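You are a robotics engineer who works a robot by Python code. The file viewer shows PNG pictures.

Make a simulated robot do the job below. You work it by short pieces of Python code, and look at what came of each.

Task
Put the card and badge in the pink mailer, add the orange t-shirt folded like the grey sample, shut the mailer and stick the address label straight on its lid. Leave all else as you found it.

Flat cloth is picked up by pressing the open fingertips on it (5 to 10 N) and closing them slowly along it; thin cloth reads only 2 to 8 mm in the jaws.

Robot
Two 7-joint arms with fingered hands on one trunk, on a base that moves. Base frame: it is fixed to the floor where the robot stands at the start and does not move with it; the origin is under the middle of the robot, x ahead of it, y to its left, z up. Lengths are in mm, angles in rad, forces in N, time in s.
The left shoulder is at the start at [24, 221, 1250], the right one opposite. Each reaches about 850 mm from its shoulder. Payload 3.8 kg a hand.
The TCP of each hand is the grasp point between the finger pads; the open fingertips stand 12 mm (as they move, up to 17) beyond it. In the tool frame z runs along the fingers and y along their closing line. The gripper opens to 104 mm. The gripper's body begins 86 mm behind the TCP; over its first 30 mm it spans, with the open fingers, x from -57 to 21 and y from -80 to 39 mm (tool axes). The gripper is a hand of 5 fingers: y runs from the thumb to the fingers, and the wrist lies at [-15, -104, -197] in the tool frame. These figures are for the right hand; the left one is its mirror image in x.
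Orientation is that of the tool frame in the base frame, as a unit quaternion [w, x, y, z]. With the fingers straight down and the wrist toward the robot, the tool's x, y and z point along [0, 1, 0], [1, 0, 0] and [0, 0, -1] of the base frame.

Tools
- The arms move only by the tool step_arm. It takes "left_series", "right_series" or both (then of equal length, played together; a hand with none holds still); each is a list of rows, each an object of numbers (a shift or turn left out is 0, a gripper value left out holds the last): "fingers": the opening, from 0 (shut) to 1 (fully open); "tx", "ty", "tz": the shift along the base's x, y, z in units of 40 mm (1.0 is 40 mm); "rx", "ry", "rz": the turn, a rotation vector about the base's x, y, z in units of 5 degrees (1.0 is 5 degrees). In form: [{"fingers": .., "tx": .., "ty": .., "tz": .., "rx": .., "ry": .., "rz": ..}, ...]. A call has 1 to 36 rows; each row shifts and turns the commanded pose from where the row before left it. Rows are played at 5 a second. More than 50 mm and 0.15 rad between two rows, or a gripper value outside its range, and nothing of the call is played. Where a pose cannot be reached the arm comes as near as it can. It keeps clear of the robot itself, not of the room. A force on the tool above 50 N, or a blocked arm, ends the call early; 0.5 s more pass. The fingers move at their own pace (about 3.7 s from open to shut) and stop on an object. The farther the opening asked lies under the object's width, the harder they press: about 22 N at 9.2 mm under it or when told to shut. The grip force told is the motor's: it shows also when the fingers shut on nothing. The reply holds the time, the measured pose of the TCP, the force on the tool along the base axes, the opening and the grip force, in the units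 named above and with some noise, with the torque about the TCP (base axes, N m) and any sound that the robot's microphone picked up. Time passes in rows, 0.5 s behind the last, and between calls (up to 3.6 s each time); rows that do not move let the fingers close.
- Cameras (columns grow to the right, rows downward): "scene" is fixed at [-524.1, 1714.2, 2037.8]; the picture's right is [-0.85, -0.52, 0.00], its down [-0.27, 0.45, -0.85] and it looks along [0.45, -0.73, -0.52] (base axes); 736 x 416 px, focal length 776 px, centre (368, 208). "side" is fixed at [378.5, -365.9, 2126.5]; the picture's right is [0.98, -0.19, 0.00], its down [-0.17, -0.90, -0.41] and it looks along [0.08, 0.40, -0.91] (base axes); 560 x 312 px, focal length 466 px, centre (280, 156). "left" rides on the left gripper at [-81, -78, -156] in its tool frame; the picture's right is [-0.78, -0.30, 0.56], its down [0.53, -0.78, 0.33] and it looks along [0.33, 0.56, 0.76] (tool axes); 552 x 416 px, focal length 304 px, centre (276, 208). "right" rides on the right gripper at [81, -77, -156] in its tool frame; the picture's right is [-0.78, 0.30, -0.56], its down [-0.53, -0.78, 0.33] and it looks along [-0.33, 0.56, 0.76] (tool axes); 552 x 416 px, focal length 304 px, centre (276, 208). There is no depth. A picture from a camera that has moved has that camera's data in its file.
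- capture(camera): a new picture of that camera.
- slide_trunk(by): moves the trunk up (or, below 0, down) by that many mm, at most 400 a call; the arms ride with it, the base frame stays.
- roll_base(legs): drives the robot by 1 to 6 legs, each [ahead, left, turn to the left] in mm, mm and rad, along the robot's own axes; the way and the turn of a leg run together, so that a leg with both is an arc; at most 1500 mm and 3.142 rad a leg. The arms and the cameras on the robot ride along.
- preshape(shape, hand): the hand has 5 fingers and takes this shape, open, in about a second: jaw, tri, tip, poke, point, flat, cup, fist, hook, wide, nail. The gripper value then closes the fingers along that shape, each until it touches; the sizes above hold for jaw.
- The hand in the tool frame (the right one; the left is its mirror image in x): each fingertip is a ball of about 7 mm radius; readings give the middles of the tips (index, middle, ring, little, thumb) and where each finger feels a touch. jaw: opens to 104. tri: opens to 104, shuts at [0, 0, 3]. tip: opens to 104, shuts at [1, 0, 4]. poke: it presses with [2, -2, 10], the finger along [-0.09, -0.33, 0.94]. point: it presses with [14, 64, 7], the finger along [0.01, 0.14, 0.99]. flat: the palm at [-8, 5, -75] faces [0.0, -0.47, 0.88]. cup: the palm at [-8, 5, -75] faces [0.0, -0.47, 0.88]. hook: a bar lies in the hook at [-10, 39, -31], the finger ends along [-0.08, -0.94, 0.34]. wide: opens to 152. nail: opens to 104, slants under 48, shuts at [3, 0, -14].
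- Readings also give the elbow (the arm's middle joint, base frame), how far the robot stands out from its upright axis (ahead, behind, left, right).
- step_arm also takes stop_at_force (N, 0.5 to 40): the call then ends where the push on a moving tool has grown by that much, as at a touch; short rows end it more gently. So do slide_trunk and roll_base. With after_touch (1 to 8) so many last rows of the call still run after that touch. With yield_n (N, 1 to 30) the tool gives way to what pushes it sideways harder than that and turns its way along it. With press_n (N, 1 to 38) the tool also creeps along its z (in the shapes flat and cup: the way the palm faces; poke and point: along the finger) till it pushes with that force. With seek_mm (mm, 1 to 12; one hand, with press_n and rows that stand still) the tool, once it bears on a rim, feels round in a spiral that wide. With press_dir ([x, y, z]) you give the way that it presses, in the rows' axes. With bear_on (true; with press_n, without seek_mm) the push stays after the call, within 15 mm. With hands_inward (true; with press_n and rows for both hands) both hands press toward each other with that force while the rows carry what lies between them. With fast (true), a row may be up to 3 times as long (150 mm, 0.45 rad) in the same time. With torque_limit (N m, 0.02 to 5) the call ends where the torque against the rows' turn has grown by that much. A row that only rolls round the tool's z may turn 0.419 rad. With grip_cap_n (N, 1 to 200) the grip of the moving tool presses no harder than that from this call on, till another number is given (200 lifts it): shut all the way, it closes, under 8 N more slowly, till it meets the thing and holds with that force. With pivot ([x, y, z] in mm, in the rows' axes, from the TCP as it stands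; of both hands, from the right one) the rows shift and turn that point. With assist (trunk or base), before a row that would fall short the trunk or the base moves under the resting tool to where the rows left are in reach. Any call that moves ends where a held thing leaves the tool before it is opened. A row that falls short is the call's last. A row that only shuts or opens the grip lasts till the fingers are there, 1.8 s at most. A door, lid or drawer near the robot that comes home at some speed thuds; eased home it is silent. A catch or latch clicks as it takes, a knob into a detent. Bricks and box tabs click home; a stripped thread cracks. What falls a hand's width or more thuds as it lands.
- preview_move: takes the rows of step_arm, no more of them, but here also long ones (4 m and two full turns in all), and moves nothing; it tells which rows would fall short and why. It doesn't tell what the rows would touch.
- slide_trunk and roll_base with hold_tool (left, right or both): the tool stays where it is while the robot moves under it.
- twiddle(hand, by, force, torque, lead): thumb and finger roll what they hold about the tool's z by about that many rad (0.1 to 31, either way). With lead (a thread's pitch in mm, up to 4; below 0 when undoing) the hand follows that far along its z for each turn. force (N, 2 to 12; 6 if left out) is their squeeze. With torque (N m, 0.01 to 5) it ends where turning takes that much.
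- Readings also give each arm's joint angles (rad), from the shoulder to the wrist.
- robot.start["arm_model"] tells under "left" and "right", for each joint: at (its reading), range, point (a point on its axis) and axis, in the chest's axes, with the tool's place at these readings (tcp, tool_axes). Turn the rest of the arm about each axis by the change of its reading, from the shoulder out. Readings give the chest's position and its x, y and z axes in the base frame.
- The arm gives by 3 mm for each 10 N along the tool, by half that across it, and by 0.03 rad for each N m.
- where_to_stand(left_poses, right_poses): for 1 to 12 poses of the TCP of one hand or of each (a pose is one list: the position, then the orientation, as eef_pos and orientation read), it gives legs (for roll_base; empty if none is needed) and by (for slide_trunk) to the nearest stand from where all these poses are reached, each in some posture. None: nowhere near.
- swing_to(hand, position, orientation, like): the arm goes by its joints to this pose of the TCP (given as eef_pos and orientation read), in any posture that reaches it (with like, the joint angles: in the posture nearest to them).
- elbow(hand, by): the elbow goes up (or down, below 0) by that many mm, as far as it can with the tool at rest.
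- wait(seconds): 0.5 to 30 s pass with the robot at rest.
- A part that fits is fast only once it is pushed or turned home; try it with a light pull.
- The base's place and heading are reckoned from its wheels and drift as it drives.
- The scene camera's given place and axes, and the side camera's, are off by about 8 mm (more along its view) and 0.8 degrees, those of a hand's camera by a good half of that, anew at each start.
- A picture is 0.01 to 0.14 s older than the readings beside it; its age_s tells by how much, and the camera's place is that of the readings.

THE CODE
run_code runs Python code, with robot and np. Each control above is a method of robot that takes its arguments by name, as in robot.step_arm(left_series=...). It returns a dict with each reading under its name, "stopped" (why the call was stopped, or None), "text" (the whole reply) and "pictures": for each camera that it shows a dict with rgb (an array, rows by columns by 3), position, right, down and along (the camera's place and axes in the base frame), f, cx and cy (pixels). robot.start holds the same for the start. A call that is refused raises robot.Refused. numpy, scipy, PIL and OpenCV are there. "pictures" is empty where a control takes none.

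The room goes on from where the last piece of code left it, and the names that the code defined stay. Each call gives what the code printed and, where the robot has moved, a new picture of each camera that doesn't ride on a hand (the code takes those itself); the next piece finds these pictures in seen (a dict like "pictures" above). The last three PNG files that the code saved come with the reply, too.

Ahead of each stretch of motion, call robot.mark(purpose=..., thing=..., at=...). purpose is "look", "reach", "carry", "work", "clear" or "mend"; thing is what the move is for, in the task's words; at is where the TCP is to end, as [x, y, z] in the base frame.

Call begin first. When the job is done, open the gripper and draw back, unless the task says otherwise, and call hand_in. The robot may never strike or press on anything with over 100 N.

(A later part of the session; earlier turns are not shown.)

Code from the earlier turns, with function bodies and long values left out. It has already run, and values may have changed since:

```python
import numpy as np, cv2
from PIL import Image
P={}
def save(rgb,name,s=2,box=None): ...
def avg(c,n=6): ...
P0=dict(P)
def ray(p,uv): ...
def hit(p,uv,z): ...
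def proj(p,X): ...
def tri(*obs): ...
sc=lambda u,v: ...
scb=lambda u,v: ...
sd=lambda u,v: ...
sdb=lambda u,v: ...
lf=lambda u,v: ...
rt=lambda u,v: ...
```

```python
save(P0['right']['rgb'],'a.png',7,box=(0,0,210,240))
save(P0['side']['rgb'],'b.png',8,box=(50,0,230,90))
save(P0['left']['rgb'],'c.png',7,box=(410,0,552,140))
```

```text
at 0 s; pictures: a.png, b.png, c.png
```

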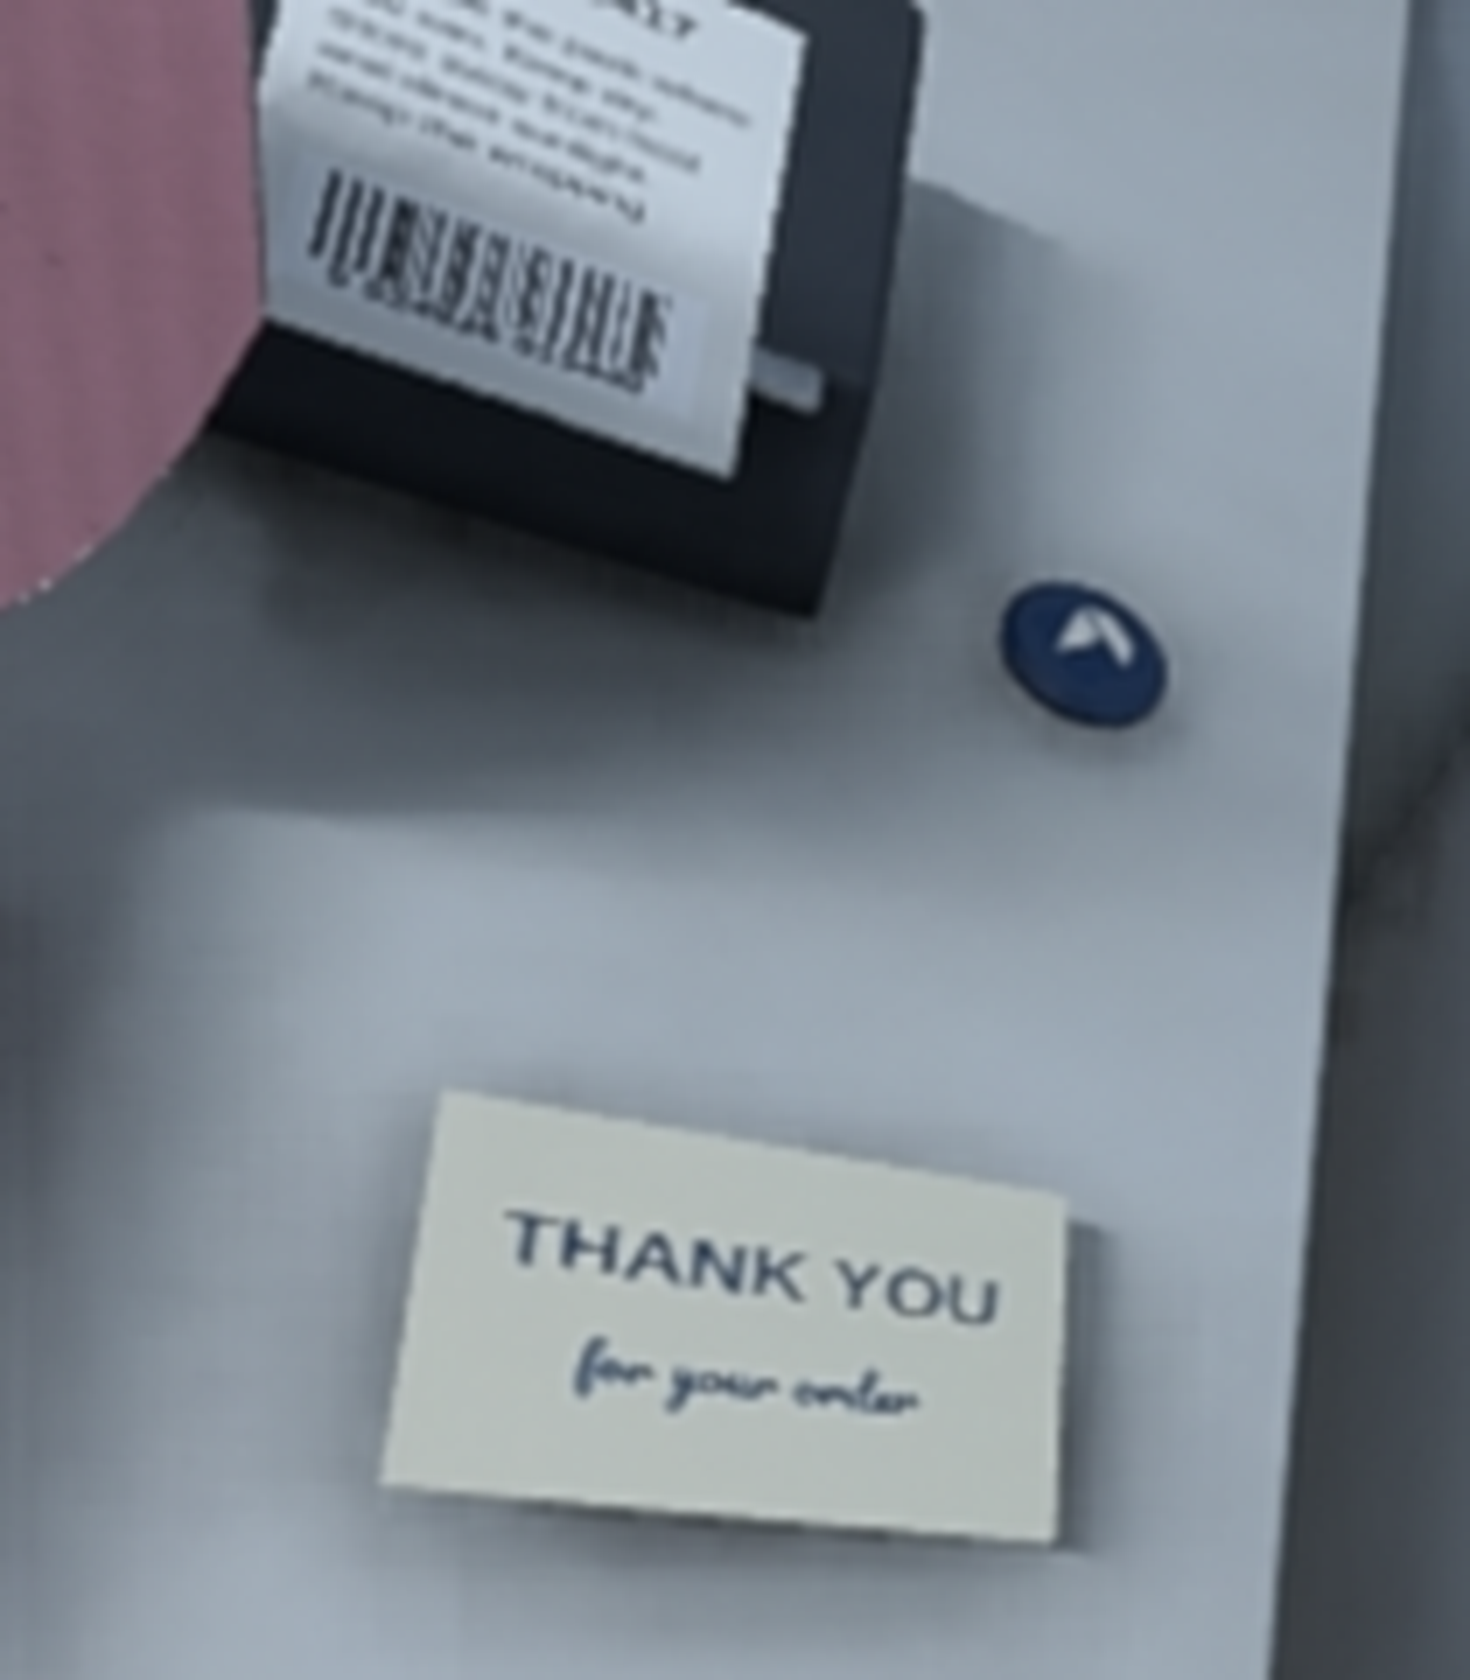

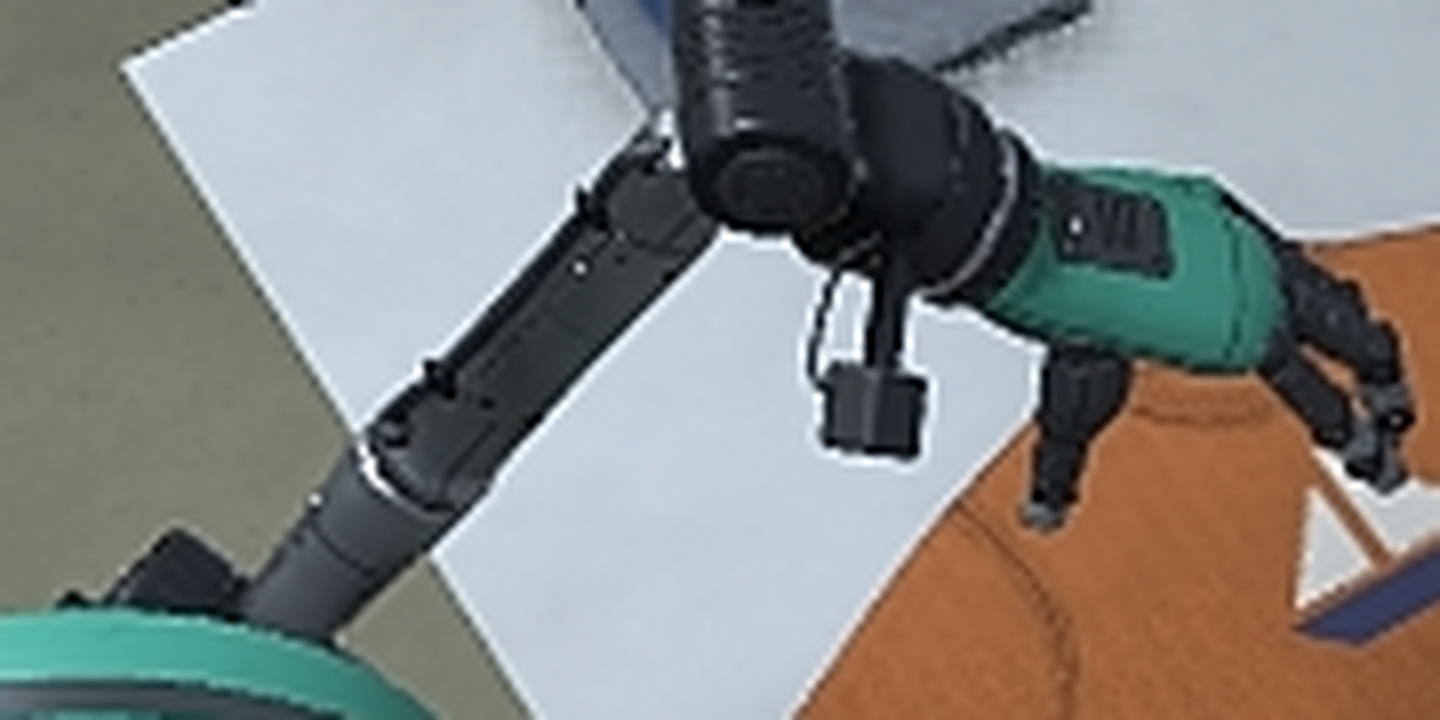

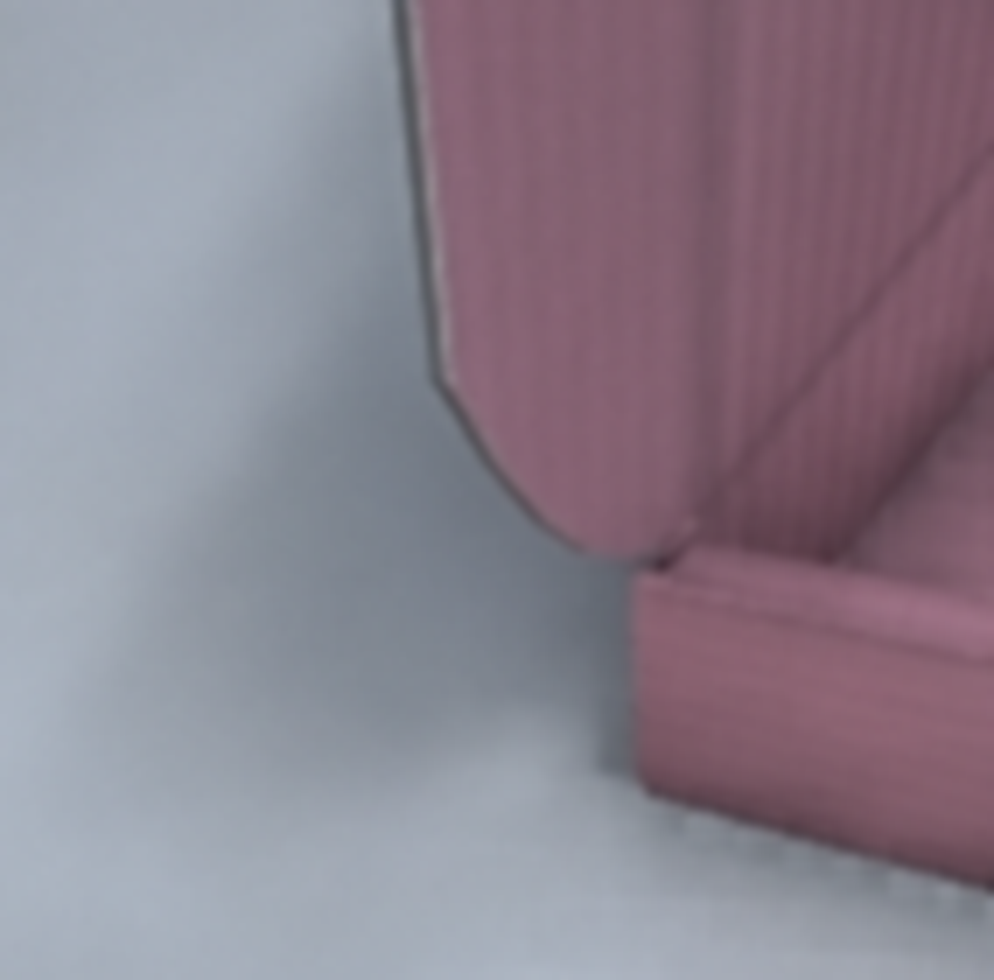

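```python
from scipy.spatial.transform import Rotation as Rot
from scipy.optimize import least_squares
def q2R(q): return Rot.from_quat([q[1],q[2],q[3],q[0]]).as_matrix()
def R2q(R):
    x=Rot.from_matrix(R).as_quat(); return [x[3],x[0],x[1],x[2]]
for c in P0: P0[c]['cam']=c; P0[c]['st']=0
ra=lambda u,v:(P0['right'],(u/7,v/7))
lc=lambda u,v:(P0['left'],(410+u/7,v/7))
OBS={
'hemN':[sc(1032,688),sdb(203,349),lf(1060,466)],
'hemF':[sc(612,649),sd(927,311),lf(657,267)],
'pitN':[sc(988,915),sd(551,290),lf(775,812)],
'pitF':[sc(514,872),sd(799,152),lf(490,492)],
'slvNl':[sc(1045,905),sd(527,314)],
'slvNt':[sc(1112,1006),sd(444,277)],
'slvFl':[sc(466,850),sd(830,147),lf(478,457)],
'slvFt':[sc(347,932),sd(826,72)],
'tFR':[sc(568,252),sd(1484,682)],
'tNR':[sc(1296,299),rt(341,738)],
'badge':[sdb(1451,1133),ra(1084,654)],
'c1':[sdb(1001,1153),ra(443,1089)],'c2':[sdb(861,1271),ra(381,1483)],'c3':[sdb(1178,1365),ra(1067,1196)],
'bNL':[scb(1190,1148),sdb(108,660)],'bNR':[scb(1240,729),sdb(512,1283)],
'bFL':[scb(538,1103),sdb(555,380),lc(634,570)],
'bFLb':[scb(541,1254),lc(642,792)],
'lNR':[scb(490,540),sdb(1272,1016),ra(735,480)],'lNL':[scb(480,631),sdb(1146,861)],
'lFL':[scb(192,621),sdb(1357,700)],'lFR':[scb(222,527),sdb(1485,846),ra(806,35)],
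'hull1':[sc(708,872),sd(709,213),lf(585,569)],'hull2':[sc(668,892),sd(712,193),lf(553,575)],'hull3':[sc(797,879),sd(657,241),lf(638,628)],
'pFR':[scb(167,505),sdb(1566,852),ra(922,8)],'pFL':[scb(117,643),sdb(1369,626)],
}
TABLEPTS={'hemN':2,'hemF':2,'pitN':2,'pitF':2,'slvNl':2,'slvNt':2,'slvFl':2,'slvFt':2,'tFR':0,'tNR':0,'bFLb':0,'hull1':2,'hull2':2,'hull3':2}
KNOWN=[] # (pic,uv,X,station,sigma_px)
CAMS=['scene','side','left','right']
CORR={c:np.zeros(6) for c in CAMS}; ST={0:np.zeros(3)}; STC={0:np.zeros(2)}
def st_apply(s,X,ST_=None):
    a=(ST_ or ST)[s]; c=np.r_[STC[s],0]; R=Rot.from_rotvec([0,0,a[2]]).as_matrix()
    return R@(np.asarray(X,float)-c)+c+np.r_[a[:2],0],R
def cor(p,C=None,ST_=None):
    C=C or CORR; k=C[p['cam']]
    B=np.array([p['right'],p['down'],p['along']]).T
    U,_,Vt=np.linalg.svd(B);B=U@Vt
    pos=p['position']+B@k[:3]; B2=B@Rot.from_rotvec(k[3:]).as_matrix()
    if p['cam'] in('left','right'):
        pos,R=st_apply(p['st'],pos,ST_); B2=R@B2
    q=dict(p); q.update(position=pos,right=B2[:,0],down=B2[:,1],along=B2[:,2]); return q
PTS={}; ZT=785.; ZOBS=[]
def BA(verbose=True):
    global ZT
    names=list(OBS); sts=[s for s in ST if s!=0]
    for n in names:
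        if n not in PTS: PTS[n]=tri(*[(cor(p),uv) for p,uv in OBS[n]])[0] if len(OBS[n])>1 else hit(cor(OBS[n][0][0]),OBS[n][0][1],ZT)
    x0=np.concatenate([CORR[c] for c in CAMS]+[ST[s] for s in sts]+[[ZT]]+[PTS[n] for n in names])
    def un(x):
        C={c:x[6*i:6*i+6] for i,c in enumerate(CAMS)}; S={0:np.zeros(3)}; o=24
        for s in sts: S[s]=x[o:o+3]; o+=3
        return C,S,x[o],x[o+1:].reshape(-1,3)
    def res(x,det=False):
        C,S,z,X=un(x); r=[]; cache={}; D={}
        def cc(p):
            if id(p) not in cache: cache[id(p)]=cor(p,C,S)
            return cache[id(p)]
        for c in CAMS:
            s=(5,0.008) if c in('scene','side') else (3,0.005)
            r+=list(C[c][:3]/(np.array([1,1,1.6])*s[0]))+list(C[c][3:]/s[1])
        for s in sts: r+=list(S[s]/[15,15,0.03])
        for i,n in enumerate(names):
            for p,uv in OBS[n]:
                e=proj(cc(p),X[i])-uv; r+=list(e/(0.4 if p['cam'] in('scene','side') else 0.8)); D.setdefault(n,[]).append(np.round(e,1).tolist())
            if n in TABLEPTS: r.append((X[i][2]-z-TABLEPTS[n])/0.7)
        for p,uv,Xk,s,sg in KNOWN:
            e=proj(cc(p),st_apply(s,Xk,S)[0])-uv; r+=list(e/sg); D.setdefault('known',[]).append(np.round(e,1).tolist())
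        for zz,sg in ZOBS: r.append((z-zz)/sg)
        return D if det else np.array(r)
    sol=least_squares(res,x0,loss='soft_l1',x_scale='jac',max_nfev=40)
    C,S,z,X=un(sol.x); CORR.update(C); ST.update(S); ZT=z
    for i,n in enumerate(names): PTS[n]=X[i]
    if verbose:
        D=res(sol.x,True)
        for n in names: print(n,PTS[n],D[n])
        print('known',D.get('known'))
    for c in CAMS: print(c,CORR[c][:3],np.degrees(CORR[c][3:]).round(2).tolist())
    print('ZT',ZT,{s:(ST[s][:2],round(np.degrees(ST[s][2]),2)) for s in ST})
BA()
S0=robot.start
def tips(r,h):
    R=q2R(r[h+'_orientation']); return np.array(r[h+'_eef_pos'])+np.array(r[h+'_fingertips'])@R.T
for h in('left','right'):
    for c in('scene','side',h):
        print(h,c,[proj(cor(P0[c]),t).round(1).tolist() for t in tips(S0,h)])
```

```text
hemN [320.9 265.3 782.6] [[0.4, -0.2], [0.1, -0.1], [-0.2, -0.0]]
hemF [624.2 397.6 783.2] [[-0.1, 0.3], [-0.1, 0.5], [-0.2, -0.2]]
pitN [214.8 503.5 782.5] [[0.2, -0.2], [-0.5, -0.2], [-0.3, -0.5]]
pitF [520.4 638.9 782.4] [[-0.1, -0.4], [-0.4, -0.1], [-0.2, -0.1]]
slvNl [186.9 475.6 782.9] [[-0.1, 0.0], [-0.1, 0.1]]
slvNt [ 99.4 538.4 783.1] [[-0.3, 0.1], [-0.2, 0.6]]
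slvFl [561.8 640.2 782.9] [[0.3, 0.1], [0.7, -0.5], [0.3, 0.1]]
slvFt [574.4 748.3 783. ] [[0.0, 0.1], [0.1, 0.1]]
tFR [1080.8 -113.8  780.6] [[0.4, -0.3], [0.1, -0.4]]
tNR [ 425.1 -402.4  780.9] [[-0.1, 0.0], [0.0, 0.2]]
badge [ 775.2 -177.3  783. ] [[0.0, 0.0], [-0.1, -0.0]]
c1 [ 588.6 -154.8  804.9] [[-0.0, -0.0], [0.1, 0.0]]
c2 [ 523.3 -189.7  805.7] [[-0.0, -0.1], [0.1, 0.0]]
c3 [ 637.6 -247.2  805. ] [[-0.0, -0.1], [0.1, 0.1]]
bNL [265.  101.4 847.2] [[-0.3, -0.0], [-0.3, 0.2]]
bNR [ 386.8 -174.7  842.3] [[0.0, 0.0], [0.0, -0.0]]
bFL [471.  193.9 846.1] [[-0.0, -0.0], [0.3, -0.3], [0.5, 0.3]]
bFLb [471. 193. 781.] [[0.0, 0.2], [0.0, -0.3]]
lNR [ 698.4 -131.1  855.9] [[1.2, 0.3], [0.3, 0.1], [-0.1, -0.6]]
lNL [663.5 -62.  858.1] [[-0.2, -0.1], [-0.2, 0.1]]
lFL [765.8 -11.8 856.5] [[-0.2, -0.1], [-0.2, 0.1]]
lFR [799.4 -80.7 857.8] [[-0.1, -0.1], [0.0, 0.1], [-0.2, 0.1]]
hull1 [404.8 569.8 783. ] [[-0.4, -0.1], [-0.0, 0.6], [0.1, 0.7]]
hull2 [414.7 600.1 782.7] [[0.2, -0.1], [0.5, -0.3], [0.0, 0.4]]
hull3 [345.5 544.1 783.3] [[0.2, 0.4], [1.2, 0.0], [0.1, 0.1]]
pFR [831.4 -87.7 855.6] [[0.0, 0.0], [-0.1, -0.2], [0.4, 0.1]]
pFL [779.7  18.2 856.6] [[-0.1, -0.1], [-0.1, 0.1]]
known None
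scene [-0.6  4.1 10.3] [-0.1, -0.18, -0.1]
side [-1.1 -0.1 -2.3] [0.25, 0.15, -0.32]
left [-0.5  2.3  2.7] [-0.01, -0.08, 0.05]
right [ 6.2 -0.6 -1.8] [0.01, 0.19, 0.05]
ZT 780.8660196001417 {0: (array([0., 0.]), np.float64(0.0))}
left scene [[331.9, 212.0], [327.7, 215.2], [323.0, 216.7], [320.2, 213.1], [372.9, 226.6]]
left side [[224.0, 57.5], [223.7, 53.0], [223.3, 47.2], [220.5, 38.6], [181.7, 61.8]]
left left [[261.6, 189.3], [245.5, 200.2], [225.2, 208.7], [192.6, 215.3], [311.8, 362.5]]
right scene [[423.1, 89.7], [425.4, 88.1], [427.8, 85.3], [430.6, 78.3], [456.9, 96.5]]
right side [[350.8, 336.8], [352.9, 344.7], [355.3, 353.2], [357.8, 360.6], [298.6, 350.4]]
right right [[280.2, 192.1], [296.7, 203.9], [316.6, 214.0], [348.1, 218.0], [224.8, 363.5]]
at 0 s; pictures: none, as the robot has not moved
```

```python
C0={c:cor(P0[c]) for c in P0}
tNL=hit(C0['side'],(50+120/8,67/8),ZT); print(tNL)
d=tNL-PTS['tNR']; TH=np.arctan2(-d[0],d[1]); print(np.degrees(TH))
RT=Rot.from_rotvec([0,0,TH]).as_matrix()
T=lambda X: RT.T@np.asarray(X,float)   # base -> table
B=lambda u,v,z: RT@np.array([u,v,z],float)
for n in PTS: print(n,T(PTS[n]))
print('tNL',T(tNL))
def tr(*o): 
    X,e=tri(*[(cor(p),uv) for p,uv in o]); return T(X),e
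print('lid top R',tr(scb(652,68),sdb(1020,690)))
print('wing R top',tr(scb(679,194),sdb(1106,904)))
print('wing L top',tr(scb(520,690),sdb(487,92)))
print('sample',T(hit(C0['side'],(50+650/8,115/8),ZT+15)),T(hit(C0['side'],(50+1088/8,10/8),ZT)))
print('sign',T(hit(C0['left'],(285/2,820/2),ZT)))
def DOWN(yaw): # fingers down, tool y along heading yaw (base)
    return Rot.from_rotvec([0,0,yaw]).as_matrix()@np.array([[0,1,0],[1,0,0],[0,0,-1]],float)
card=(PTS['c2']+PTS['c3'])/2; print(card,T(card))
for nm,X in(('card',card),('badge',PTS['badge']),('box',B(390,-165,800))):
    for yaw in (0,TH):
        r=robot.where_to_stand(right_poses=[list(X)+R2q(DOWN(yaw))]); print(nm,yaw,r['text'])
```

```text
[-176.3  960.9  780.9]
23.802017368354065
hemN [400.7 113.3 782.6]
hemF [731.6 111.9 783.2]
pitN [399.8 374.  782.5]
pitF [734.  374.6 782.4]
slvNl [363.  359.7 782.9]
slvNt [308.3 452.5 783.1]
slvFl [772.3 359.  782.9]
slvFt [827.6 452.8 783. ]
tFR [ 943.  -540.3  780.6]
tNR [ 226.5 -539.7  780.9]
badge [ 637.7 -475.1  783. ]
c1 [ 476.  -379.2  804.9]
c2 [ 402.2 -384.7  805.7]
c3 [ 483.6 -483.5  805. ]
bNL [283.4 -14.2 847.2]
bNR [ 283.4 -315.9  842.3]
bFL [509.2 -12.7 846.1]
bFLb [508.9 -13.5 781. ]
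lNR [ 586.1 -401.8  855.9]
lNL [ 582.1 -324.5  858.1]
lFL [ 695.8 -319.9  856.5]
lFR [ 698.8 -396.5  857.8]
hull1 [600.3 358.  783. ]
hull2 [621.6 381.7 782.7]
hull3 [535.7 358.4 783.3]
pFR [ 725.3 -415.7  855.6]
pFL [ 720.8 -298.   856.6]
tNL [226.5 950.3 780.9]
lid top R (array([ 507.2, -289.3, 1115.2]), array([0.9, 0.9]))
wing R top (array([ 507.2, -351.7, 1037.2]), array([0.5, 0.5]))
wing L top (array([ 507. ,   30.9, 1035.6]), array([0.9, 0.9]))
sample [413.3 773.9 795.9] [612.7 729.7 780.9]
sign [697.6 752.1 780.9]
[ 580.4 -218.5  805.4] [ 442.9 -434.1  805.4]
card 0 legs: []
by: -100.0
card 0.4154235716946544 legs: []
by: -100.0
badge 0 legs: [[0.0, 0.0, 0.262]]
by: -300.0
badge 0.4154235716946544 legs: [[75.0, 0.0, 0.0], [0.0, 0.0, 0.262]]
by: -200.0
box 0 legs: []
by: 0.0
box 0.4154235716946544 legs: []
by: 0.0
at 0 s; pictures: scene, side
```

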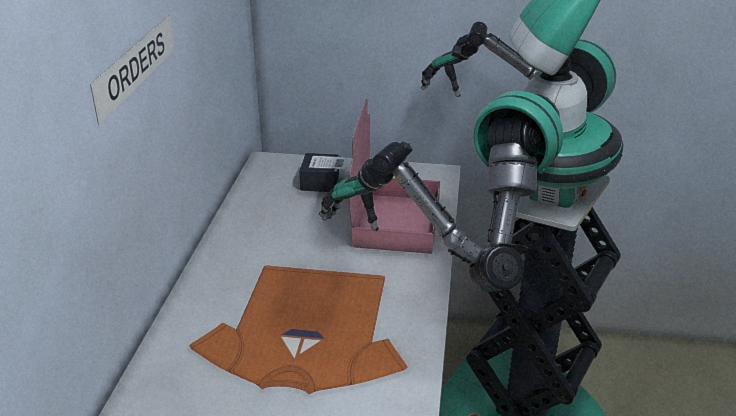

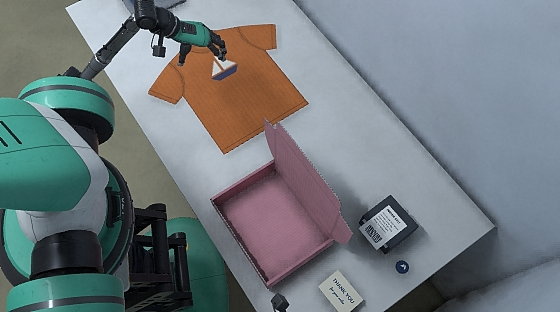

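```python
def gam(rgb,g=0.55): return (255*(rgb/255.)**g).astype(np.uint8)
save(gam(P0['scene']['rgb']),'a.png',4.5,box=(420,100,660,416))
save(gam(P0['side']['rgb']),'b.png',6,box=(0,100,260,312))
print('wall floor',T(hit(C0['scene'],(460,322),0)),T(hit(C0['scene'],(730,339),0)),T(hit(C0['right'],(143,410),0)))
```

```text
wall floor [ 183.8 -667.6   -0. ] [-864.5 -711.5    0. ] [  43.9 -692.3    0. ]
at 0 s; pictures: a.png, b.png
```

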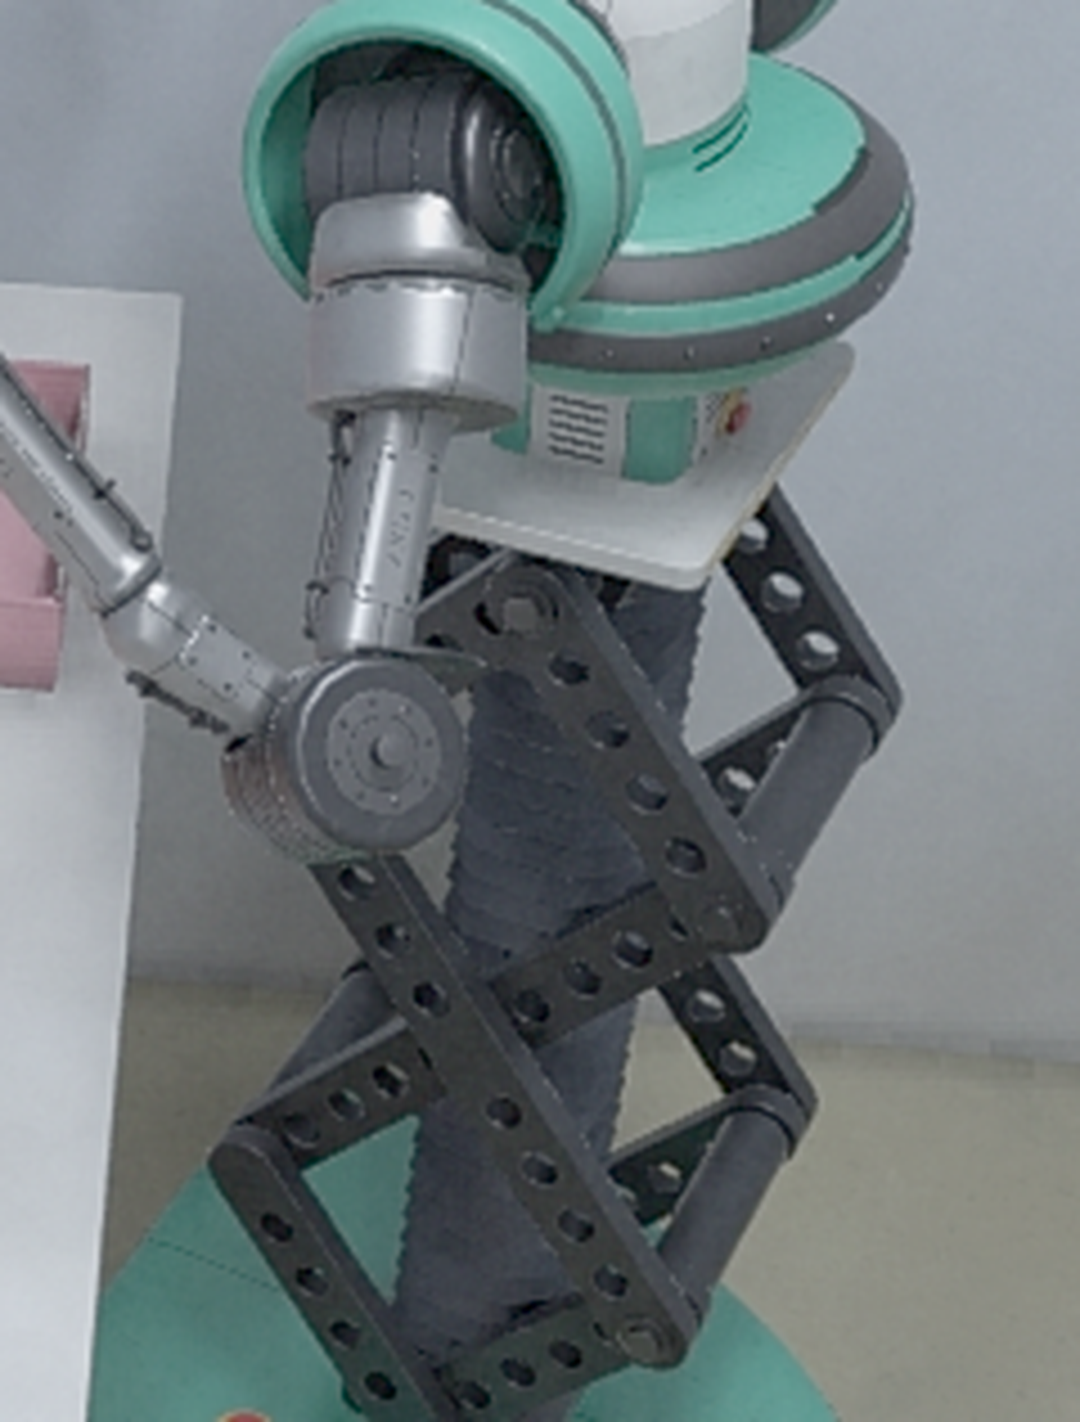

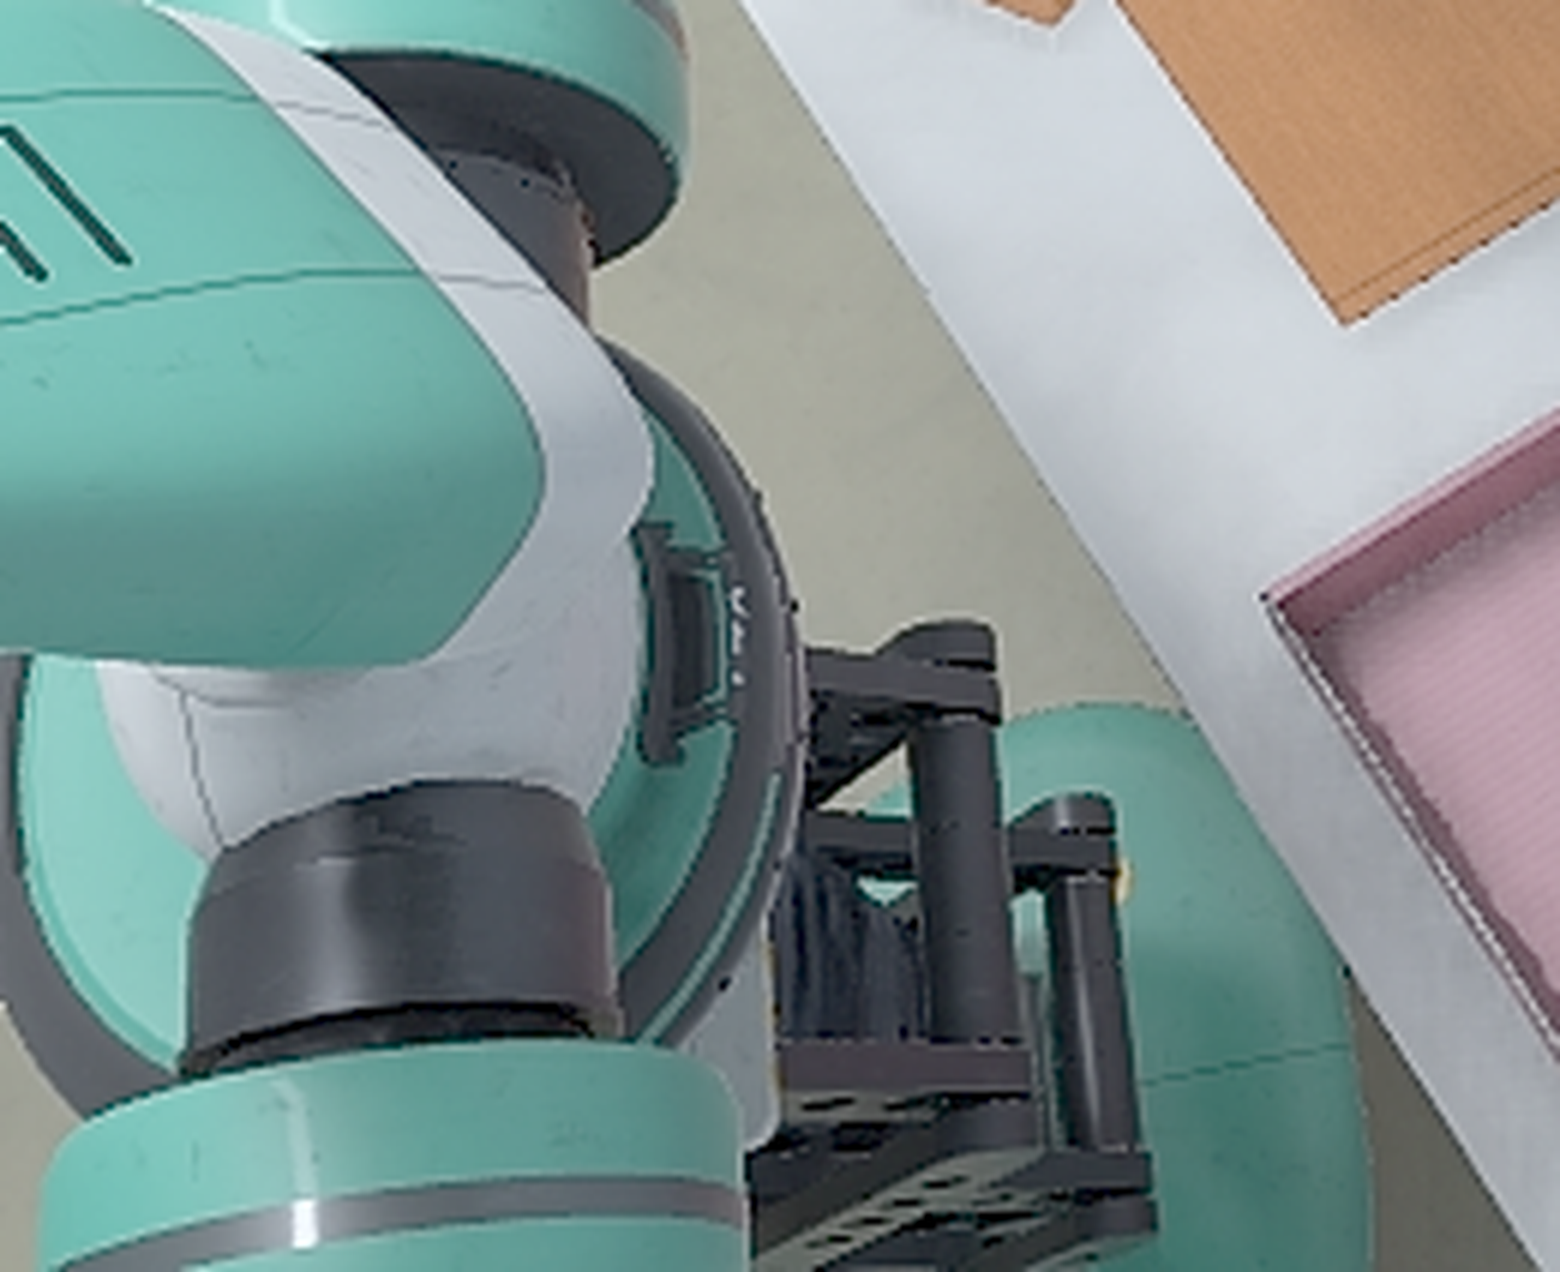

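```python
s4=lambda u,v:(C0['scene'],(420+u/4.5,100+v/4.5))
d6=lambda u,v:(C0['side'],(u/6,100+v/6))
print('low front-left joint',tri(s4(237,1160),d6(1078,808)))
def hity(p,uv,y):
    o,d=ray(p,uv); return o+d*(y-o[1])/d[1]
for y in(115,):
    print('upper front-left',hity(*d6(950,635),y),'upper rear-left',hity(*s4(725,915),y),'top',hity(*s4(518,612),y),'low rear',hity(*s4(640,1340),y))
print('plate rear-left',hity(*s4(700,565),130),hity(*s4(700,565),150),'plate front right',hity(*d6(775,1135),-130),hity(*d6(775,1135),-150))
print('disc front',hity(*d6(805,720),0))
print('base front',hit(*d6(1365,1150),150))
AM=robot.start['arm_model']
def fk(h,q,links=False):
    m=AM[h]; R=np.eye(3); t=np.zeros(3); pts=[]; axs=[]
    for i in range(7):
        a=np.array(m['axis'][i]);a/=np.linalg.norm(a); p=np.array(m['point'][i])
        pts.append(R@p+t); axs.append(R@a)
        Ri=Rot.from_rotvec(a*(q[i]-m['at'][i])).as_matrix()
        t=R@(p-Ri@p)+t; R=R@Ri
    Rt=np.array(m['tool_axes']).T; U,_,Vt=np.linalg.svd(Rt); Rt=U@Vt
    out=(R@np.array(m['tcp'])+t,R@Rt)
    return out+(np.array(pts),np.array(axs)) if links else out
for h in('left','right'):
    p,R=fk(h,S0[h+'_joint angles']); Rc=np.array(S0['chest axes']).T
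    print(h,Rc@p+S0['chest position'],S0[h+'_eef_pos'])
print(robot.preview_move(right_series=[{'tx':(775-485)/40,'ty':(-177+344)/40,'tz':(790-1054)/40}])['text'])
```

```text
low front-left joint (array([108.7, 121.7, 482.6]), array([0.2, 0.2]))
upper front-left [113.  115.  831.4] upper rear-left [-165.   115.   793.5] top [-23.8 115.  948.2] low rear [-160.8  115.   461. ]
plate rear-left [-122.7  130.  1021.5] [-127.8  150.  1034.3] plate front right [  49.4 -130.   947. ] [  77.1 -150.  1046.9]
disc front [ 104.7    0.  1075.4]
base front [225.  -54.3 150. ]
left [ 314.3  436.  1060.1] [314.7, 436.3, 1060.3]
right [ 485.6 -343.9 1053.6] [485.6, -344.5, 1054.0]
right hand would fall short: row 1 (row 1: the arm is stretched; short by 89.0 mm and 0.0 rad; the last pose is in reach with the trunk moved by -250.0 mm; with assist the robot looks for a place from which the rows are in reach)
right fingertips at the last pose, as now bent (base frame): [[834.0, -171.0, 787.0], [835.0, -188.0, 786.0], [835.0, -205.0, 790.0], [833.0, -220.0, 809.0], [717.0, -178.0, 789.0]]
at 0 s; pictures: scene, side
```

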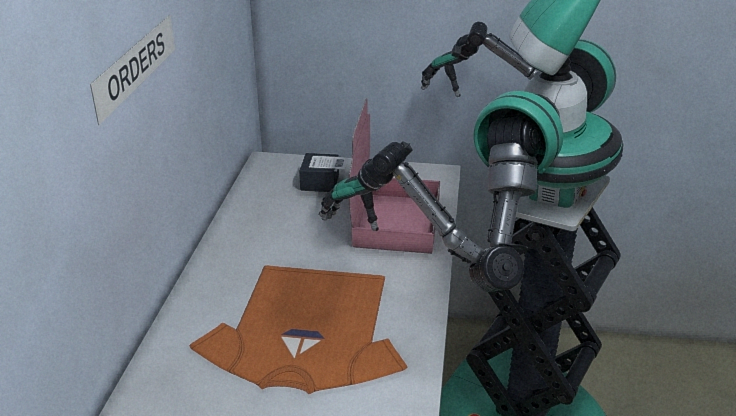

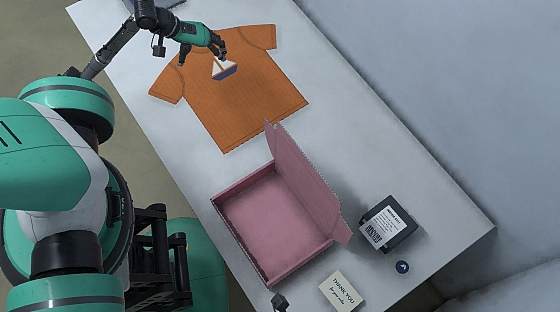

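```python
LAST=robot.start
def rel(r,keys=None):
    global LAST
    LAST=r
    return r
def basepose(r=None):
    x,y,h=(r or LAST)['robot x, y, heading']; return np.array([x,y]),h
def leg_to(xy,head):
    p,h=basepose(); R=np.array([[np.cos(h),-np.sin(h)],[np.sin(h),np.cos(h)]]); d=R.T@(np.array(xy)-p); t=head-h
    if abs(t)>1e-3:
        V=np.array([[np.sin(t),-(1-np.cos(t))],[1-np.cos(t),np.sin(t)]])/t; d=np.linalg.solve(V,d)
    return [float(d[0]),float(d[1]),float(t)]
leg=leg_to(B(30,-110,0)[:2],TH); print(leg)
robot.mark(purpose='reach',thing='card',at=B(515,-454,1054).tolist())
r=rel(robot.roll_base(legs=[leg])); print(r['text'])
print(T(np.r_[basepose()[0],0]))
ST[1]=np.zeros(3); STC[1]=basepose()[0]; CUR=1
def shot(c,n=5):
    p=avg(c,n); p['cam']=c; p['st']=CUR; p['read']=LAST; return p
P1={c:shot(c) for c in CAMS}
save(P1['left']['rgb'],'a.png',2.5); save(P1['right']['rgb'],'b.png',2.5); save(P1['side']['rgb'],'c.png',3)
```

```text
[53.2354377209775, -101.22261631709077, 0.4154235716946544]
t: 2.3
left_eef_pos: [179.6, 439.9, 1060.2]
left_orientation: [-0.001, 0.542, 0.84, 0.002]
left_wrist_force: [-0.2, -0.4, -0.2]
left_moment: [0.05, -0.03, 0.02]
left_grip_width: 103.6
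left_finger_force: 0.1
left_shape: jaw
left_fingertips: [[-4.8, 57.7, 3.6], [11.1, 58.9, 4.2], [27.9, 60.5, 0.1], [43.4, 56.9, -19.1], [0.8, -59.3, 1.4]]
left_joint angles: [-0.325, 0.661, 0.927, 2.353, 1.07, -1.681, -0.014]
left_elbow: [-134.9, 280.0, 1043.1]
right_eef_pos: [654.6, -203.3, 1054.0]
right_orientation: [-0.002, 0.541, 0.841, -0.001]
right_wrist_force: [-0.2, 0.2, 0.1]
right_moment: [-0.03, -0.02, -0.02]
right_grip_width: 103.6
right_finger_force: 0.0
right_shape: jaw
right_fingertips: [[5.3, 57.6, 3.2], [-11.1, 58.1, 3.8], [-28.2, 58.4, 0.2], [-42.8, 56.7, -19.0], [0.3, -58.8, 2.5]]
right_joint angles: [0.377, 0.888, -0.002, 2.007, 0.838, -1.541, 0.33]
right_elbow: [355.2, -450.0, 1085.0]
trunk travel left (down, up): [-323.0, 134.0]
robot x, y, heading: [68.5, -85.7, 0.422]
stands out: [560.0, 360.0, 500.0, 520.0]
chest position: [55.9, -93.0, 1251.7]
chest axes: [[0.9121, 0.4072, -0.0483], [-0.4077, 0.9131, -0.0004], [0.0439, 0.0201, 0.9988]]
[  28.1 -106.1    0. ]
at 2 s; pictures: scene, side, a.png, b.png, c.png
```

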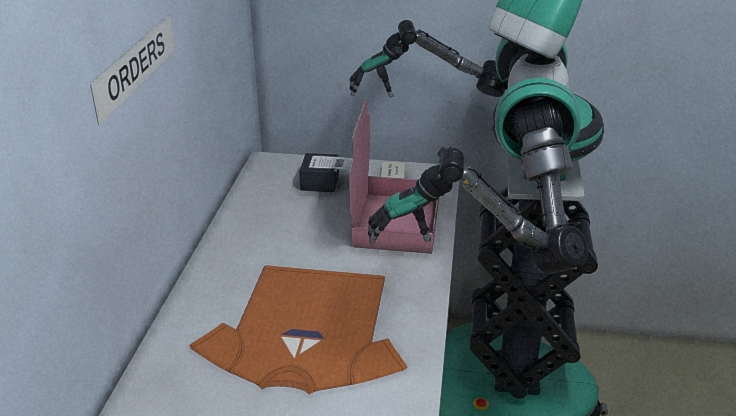

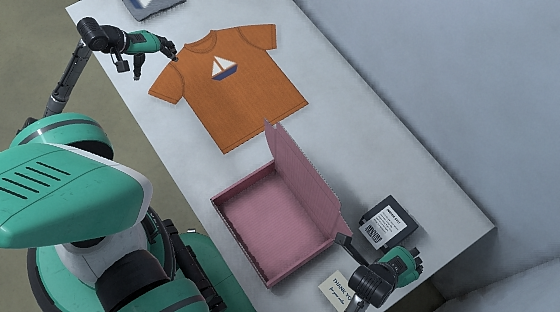

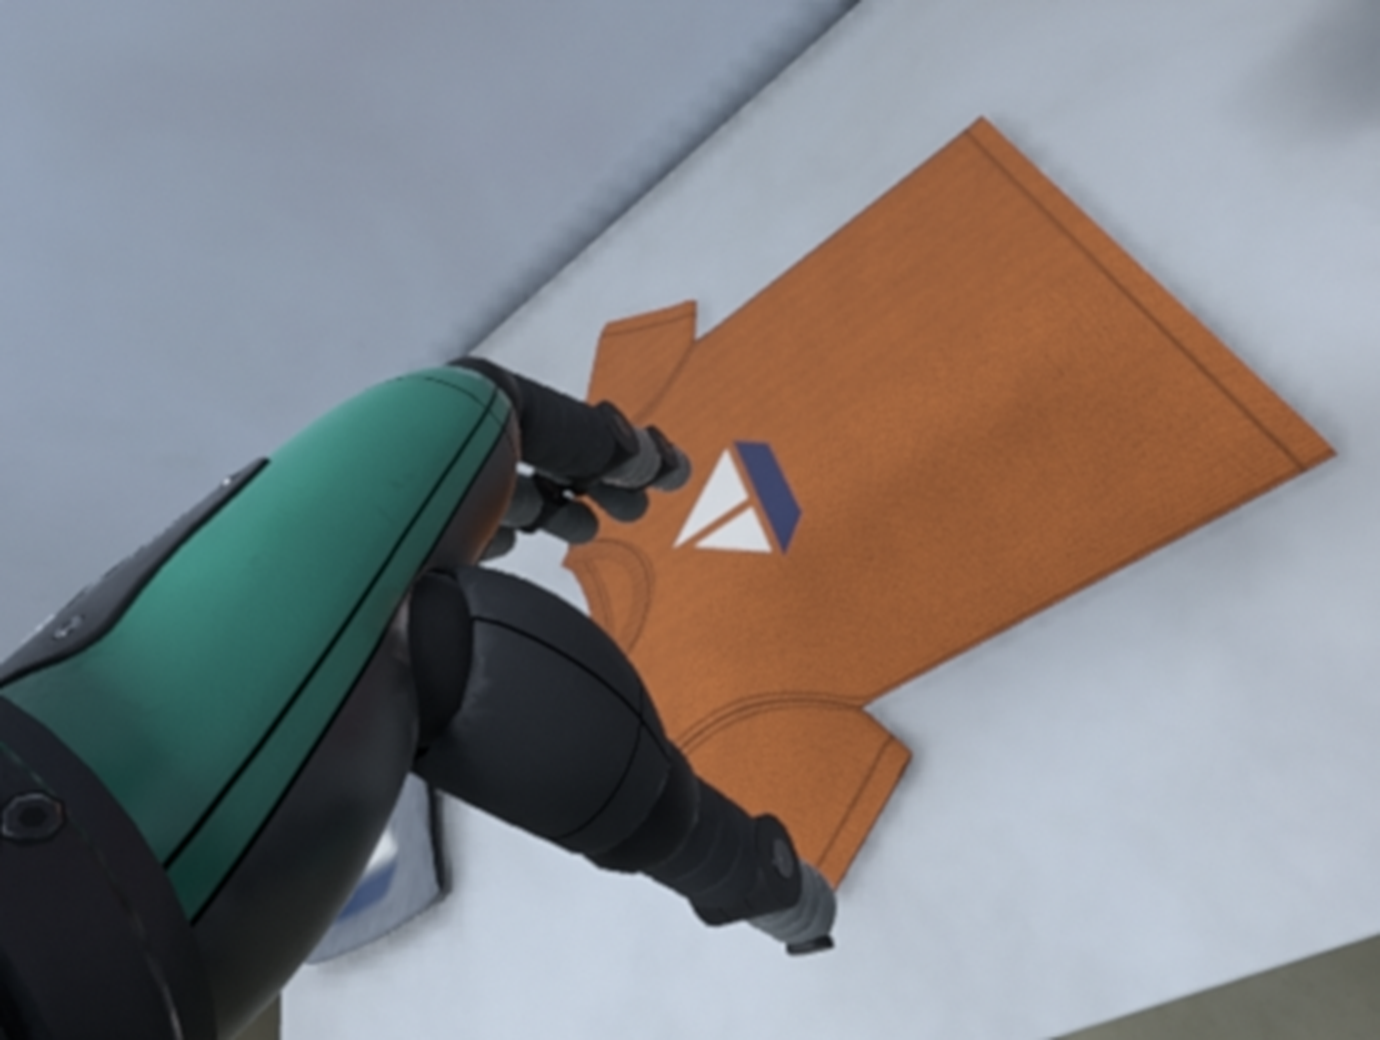

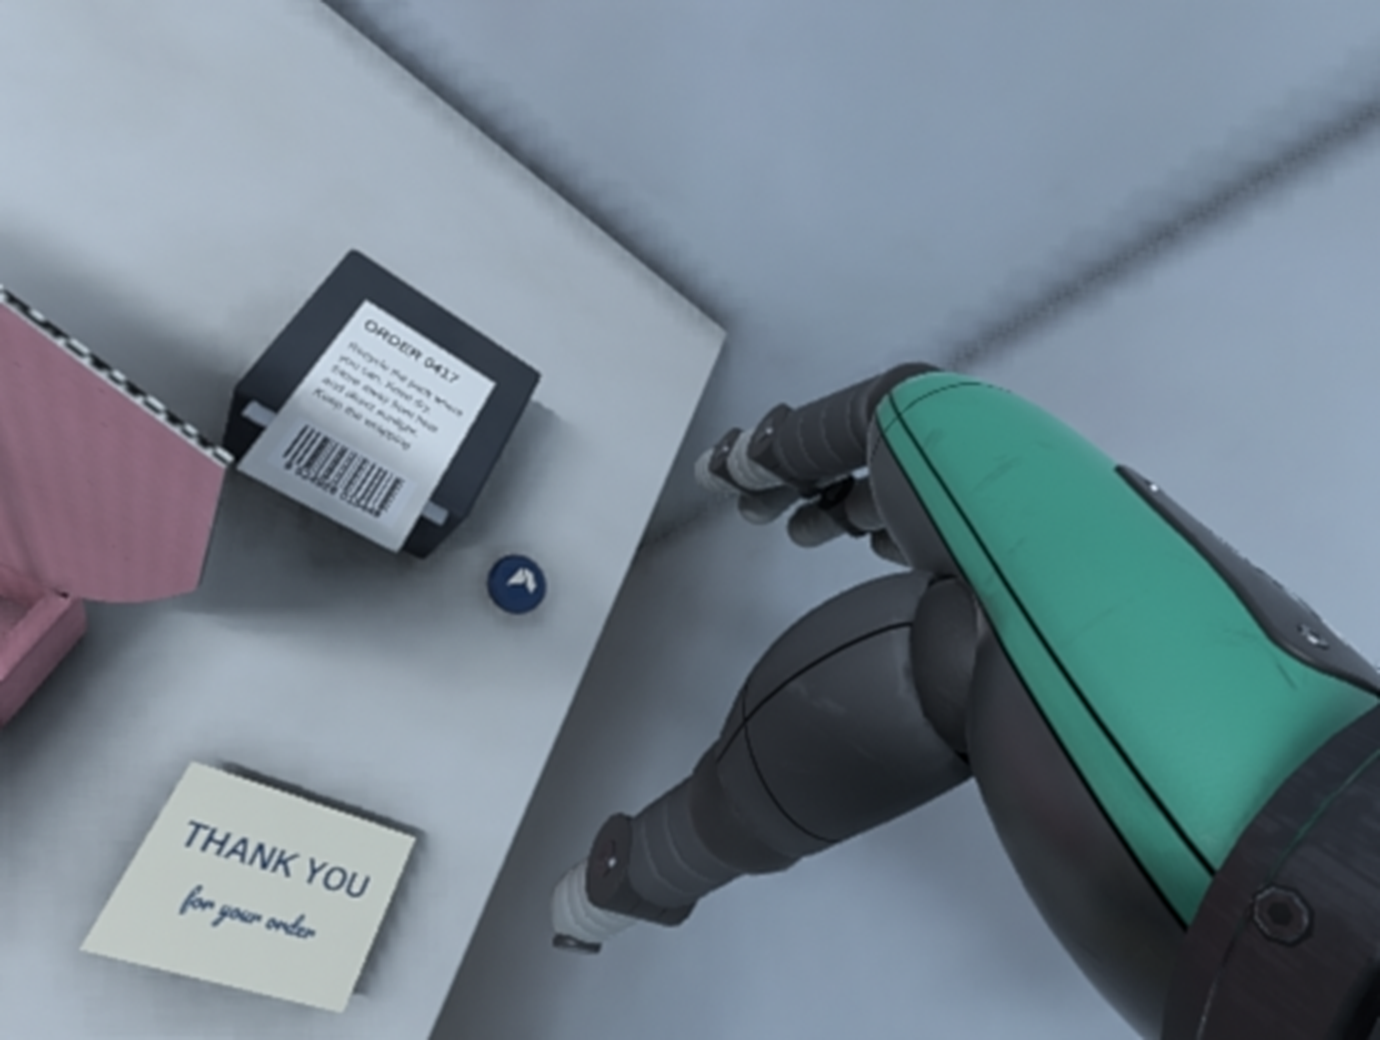

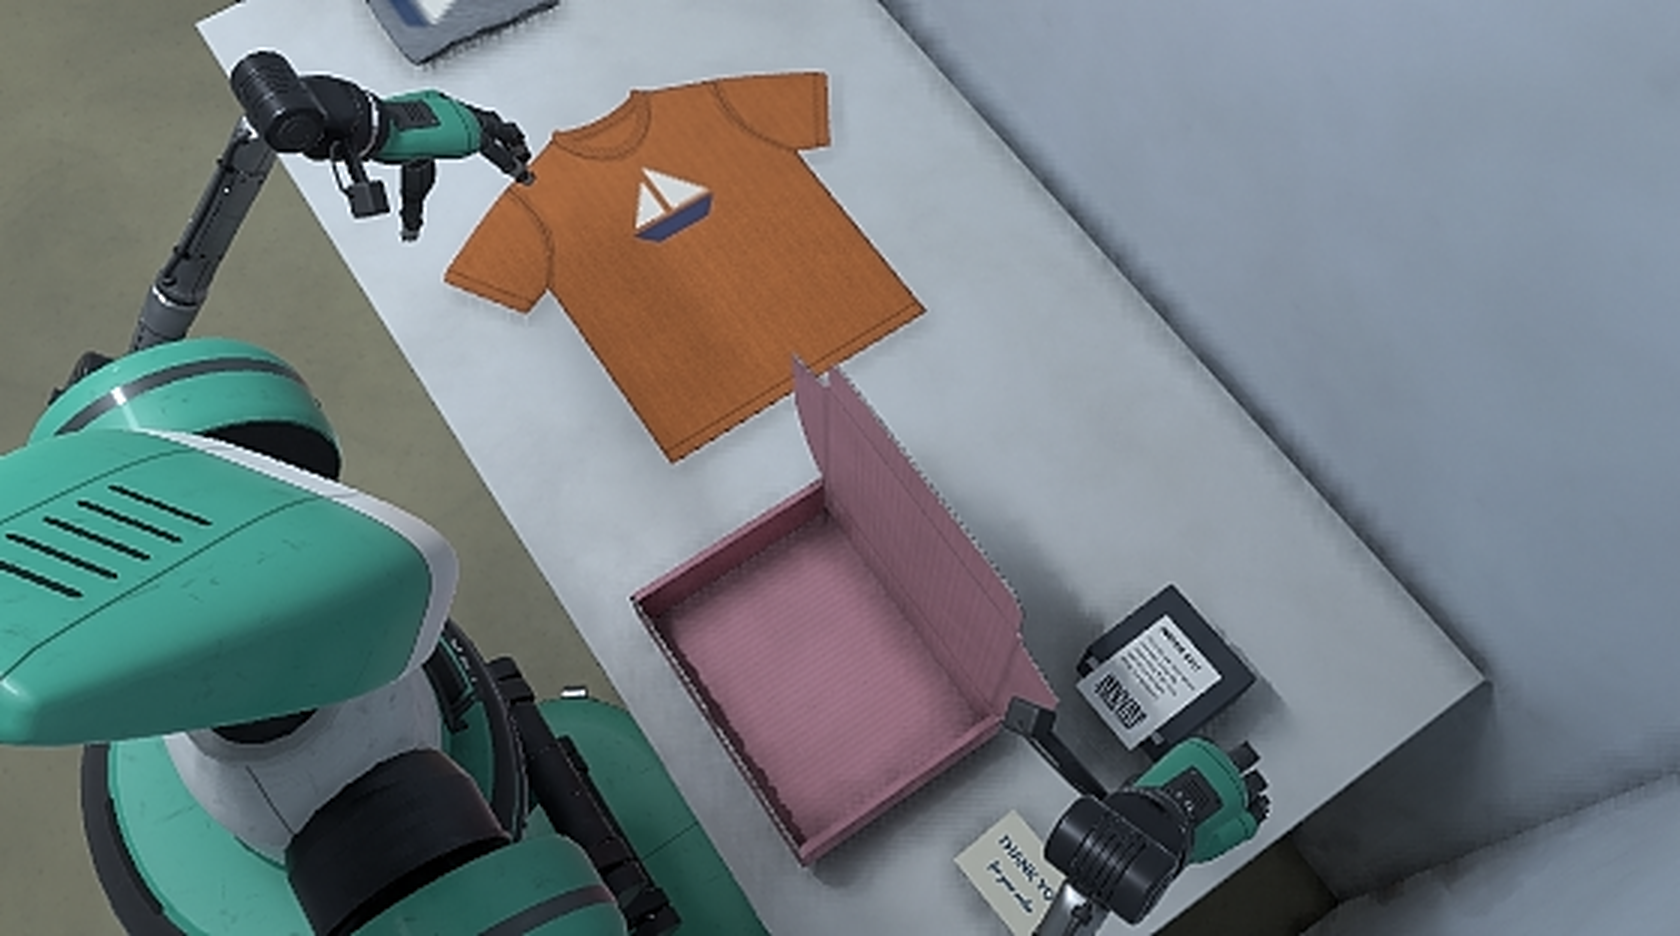

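```python
save(P1['right']['rgb'],'a.png',6,box=(20,190,260,416))
save(gam(P1['scene']['rgb'],0.8),'b.png',10,box=(290,135,445,255))
save(gam(P1['right']['rgb'],0.7),'c.png',7,box=(0,85,230,260))
```

```text
at 2 s; pictures: a.png, b.png, c.png
```

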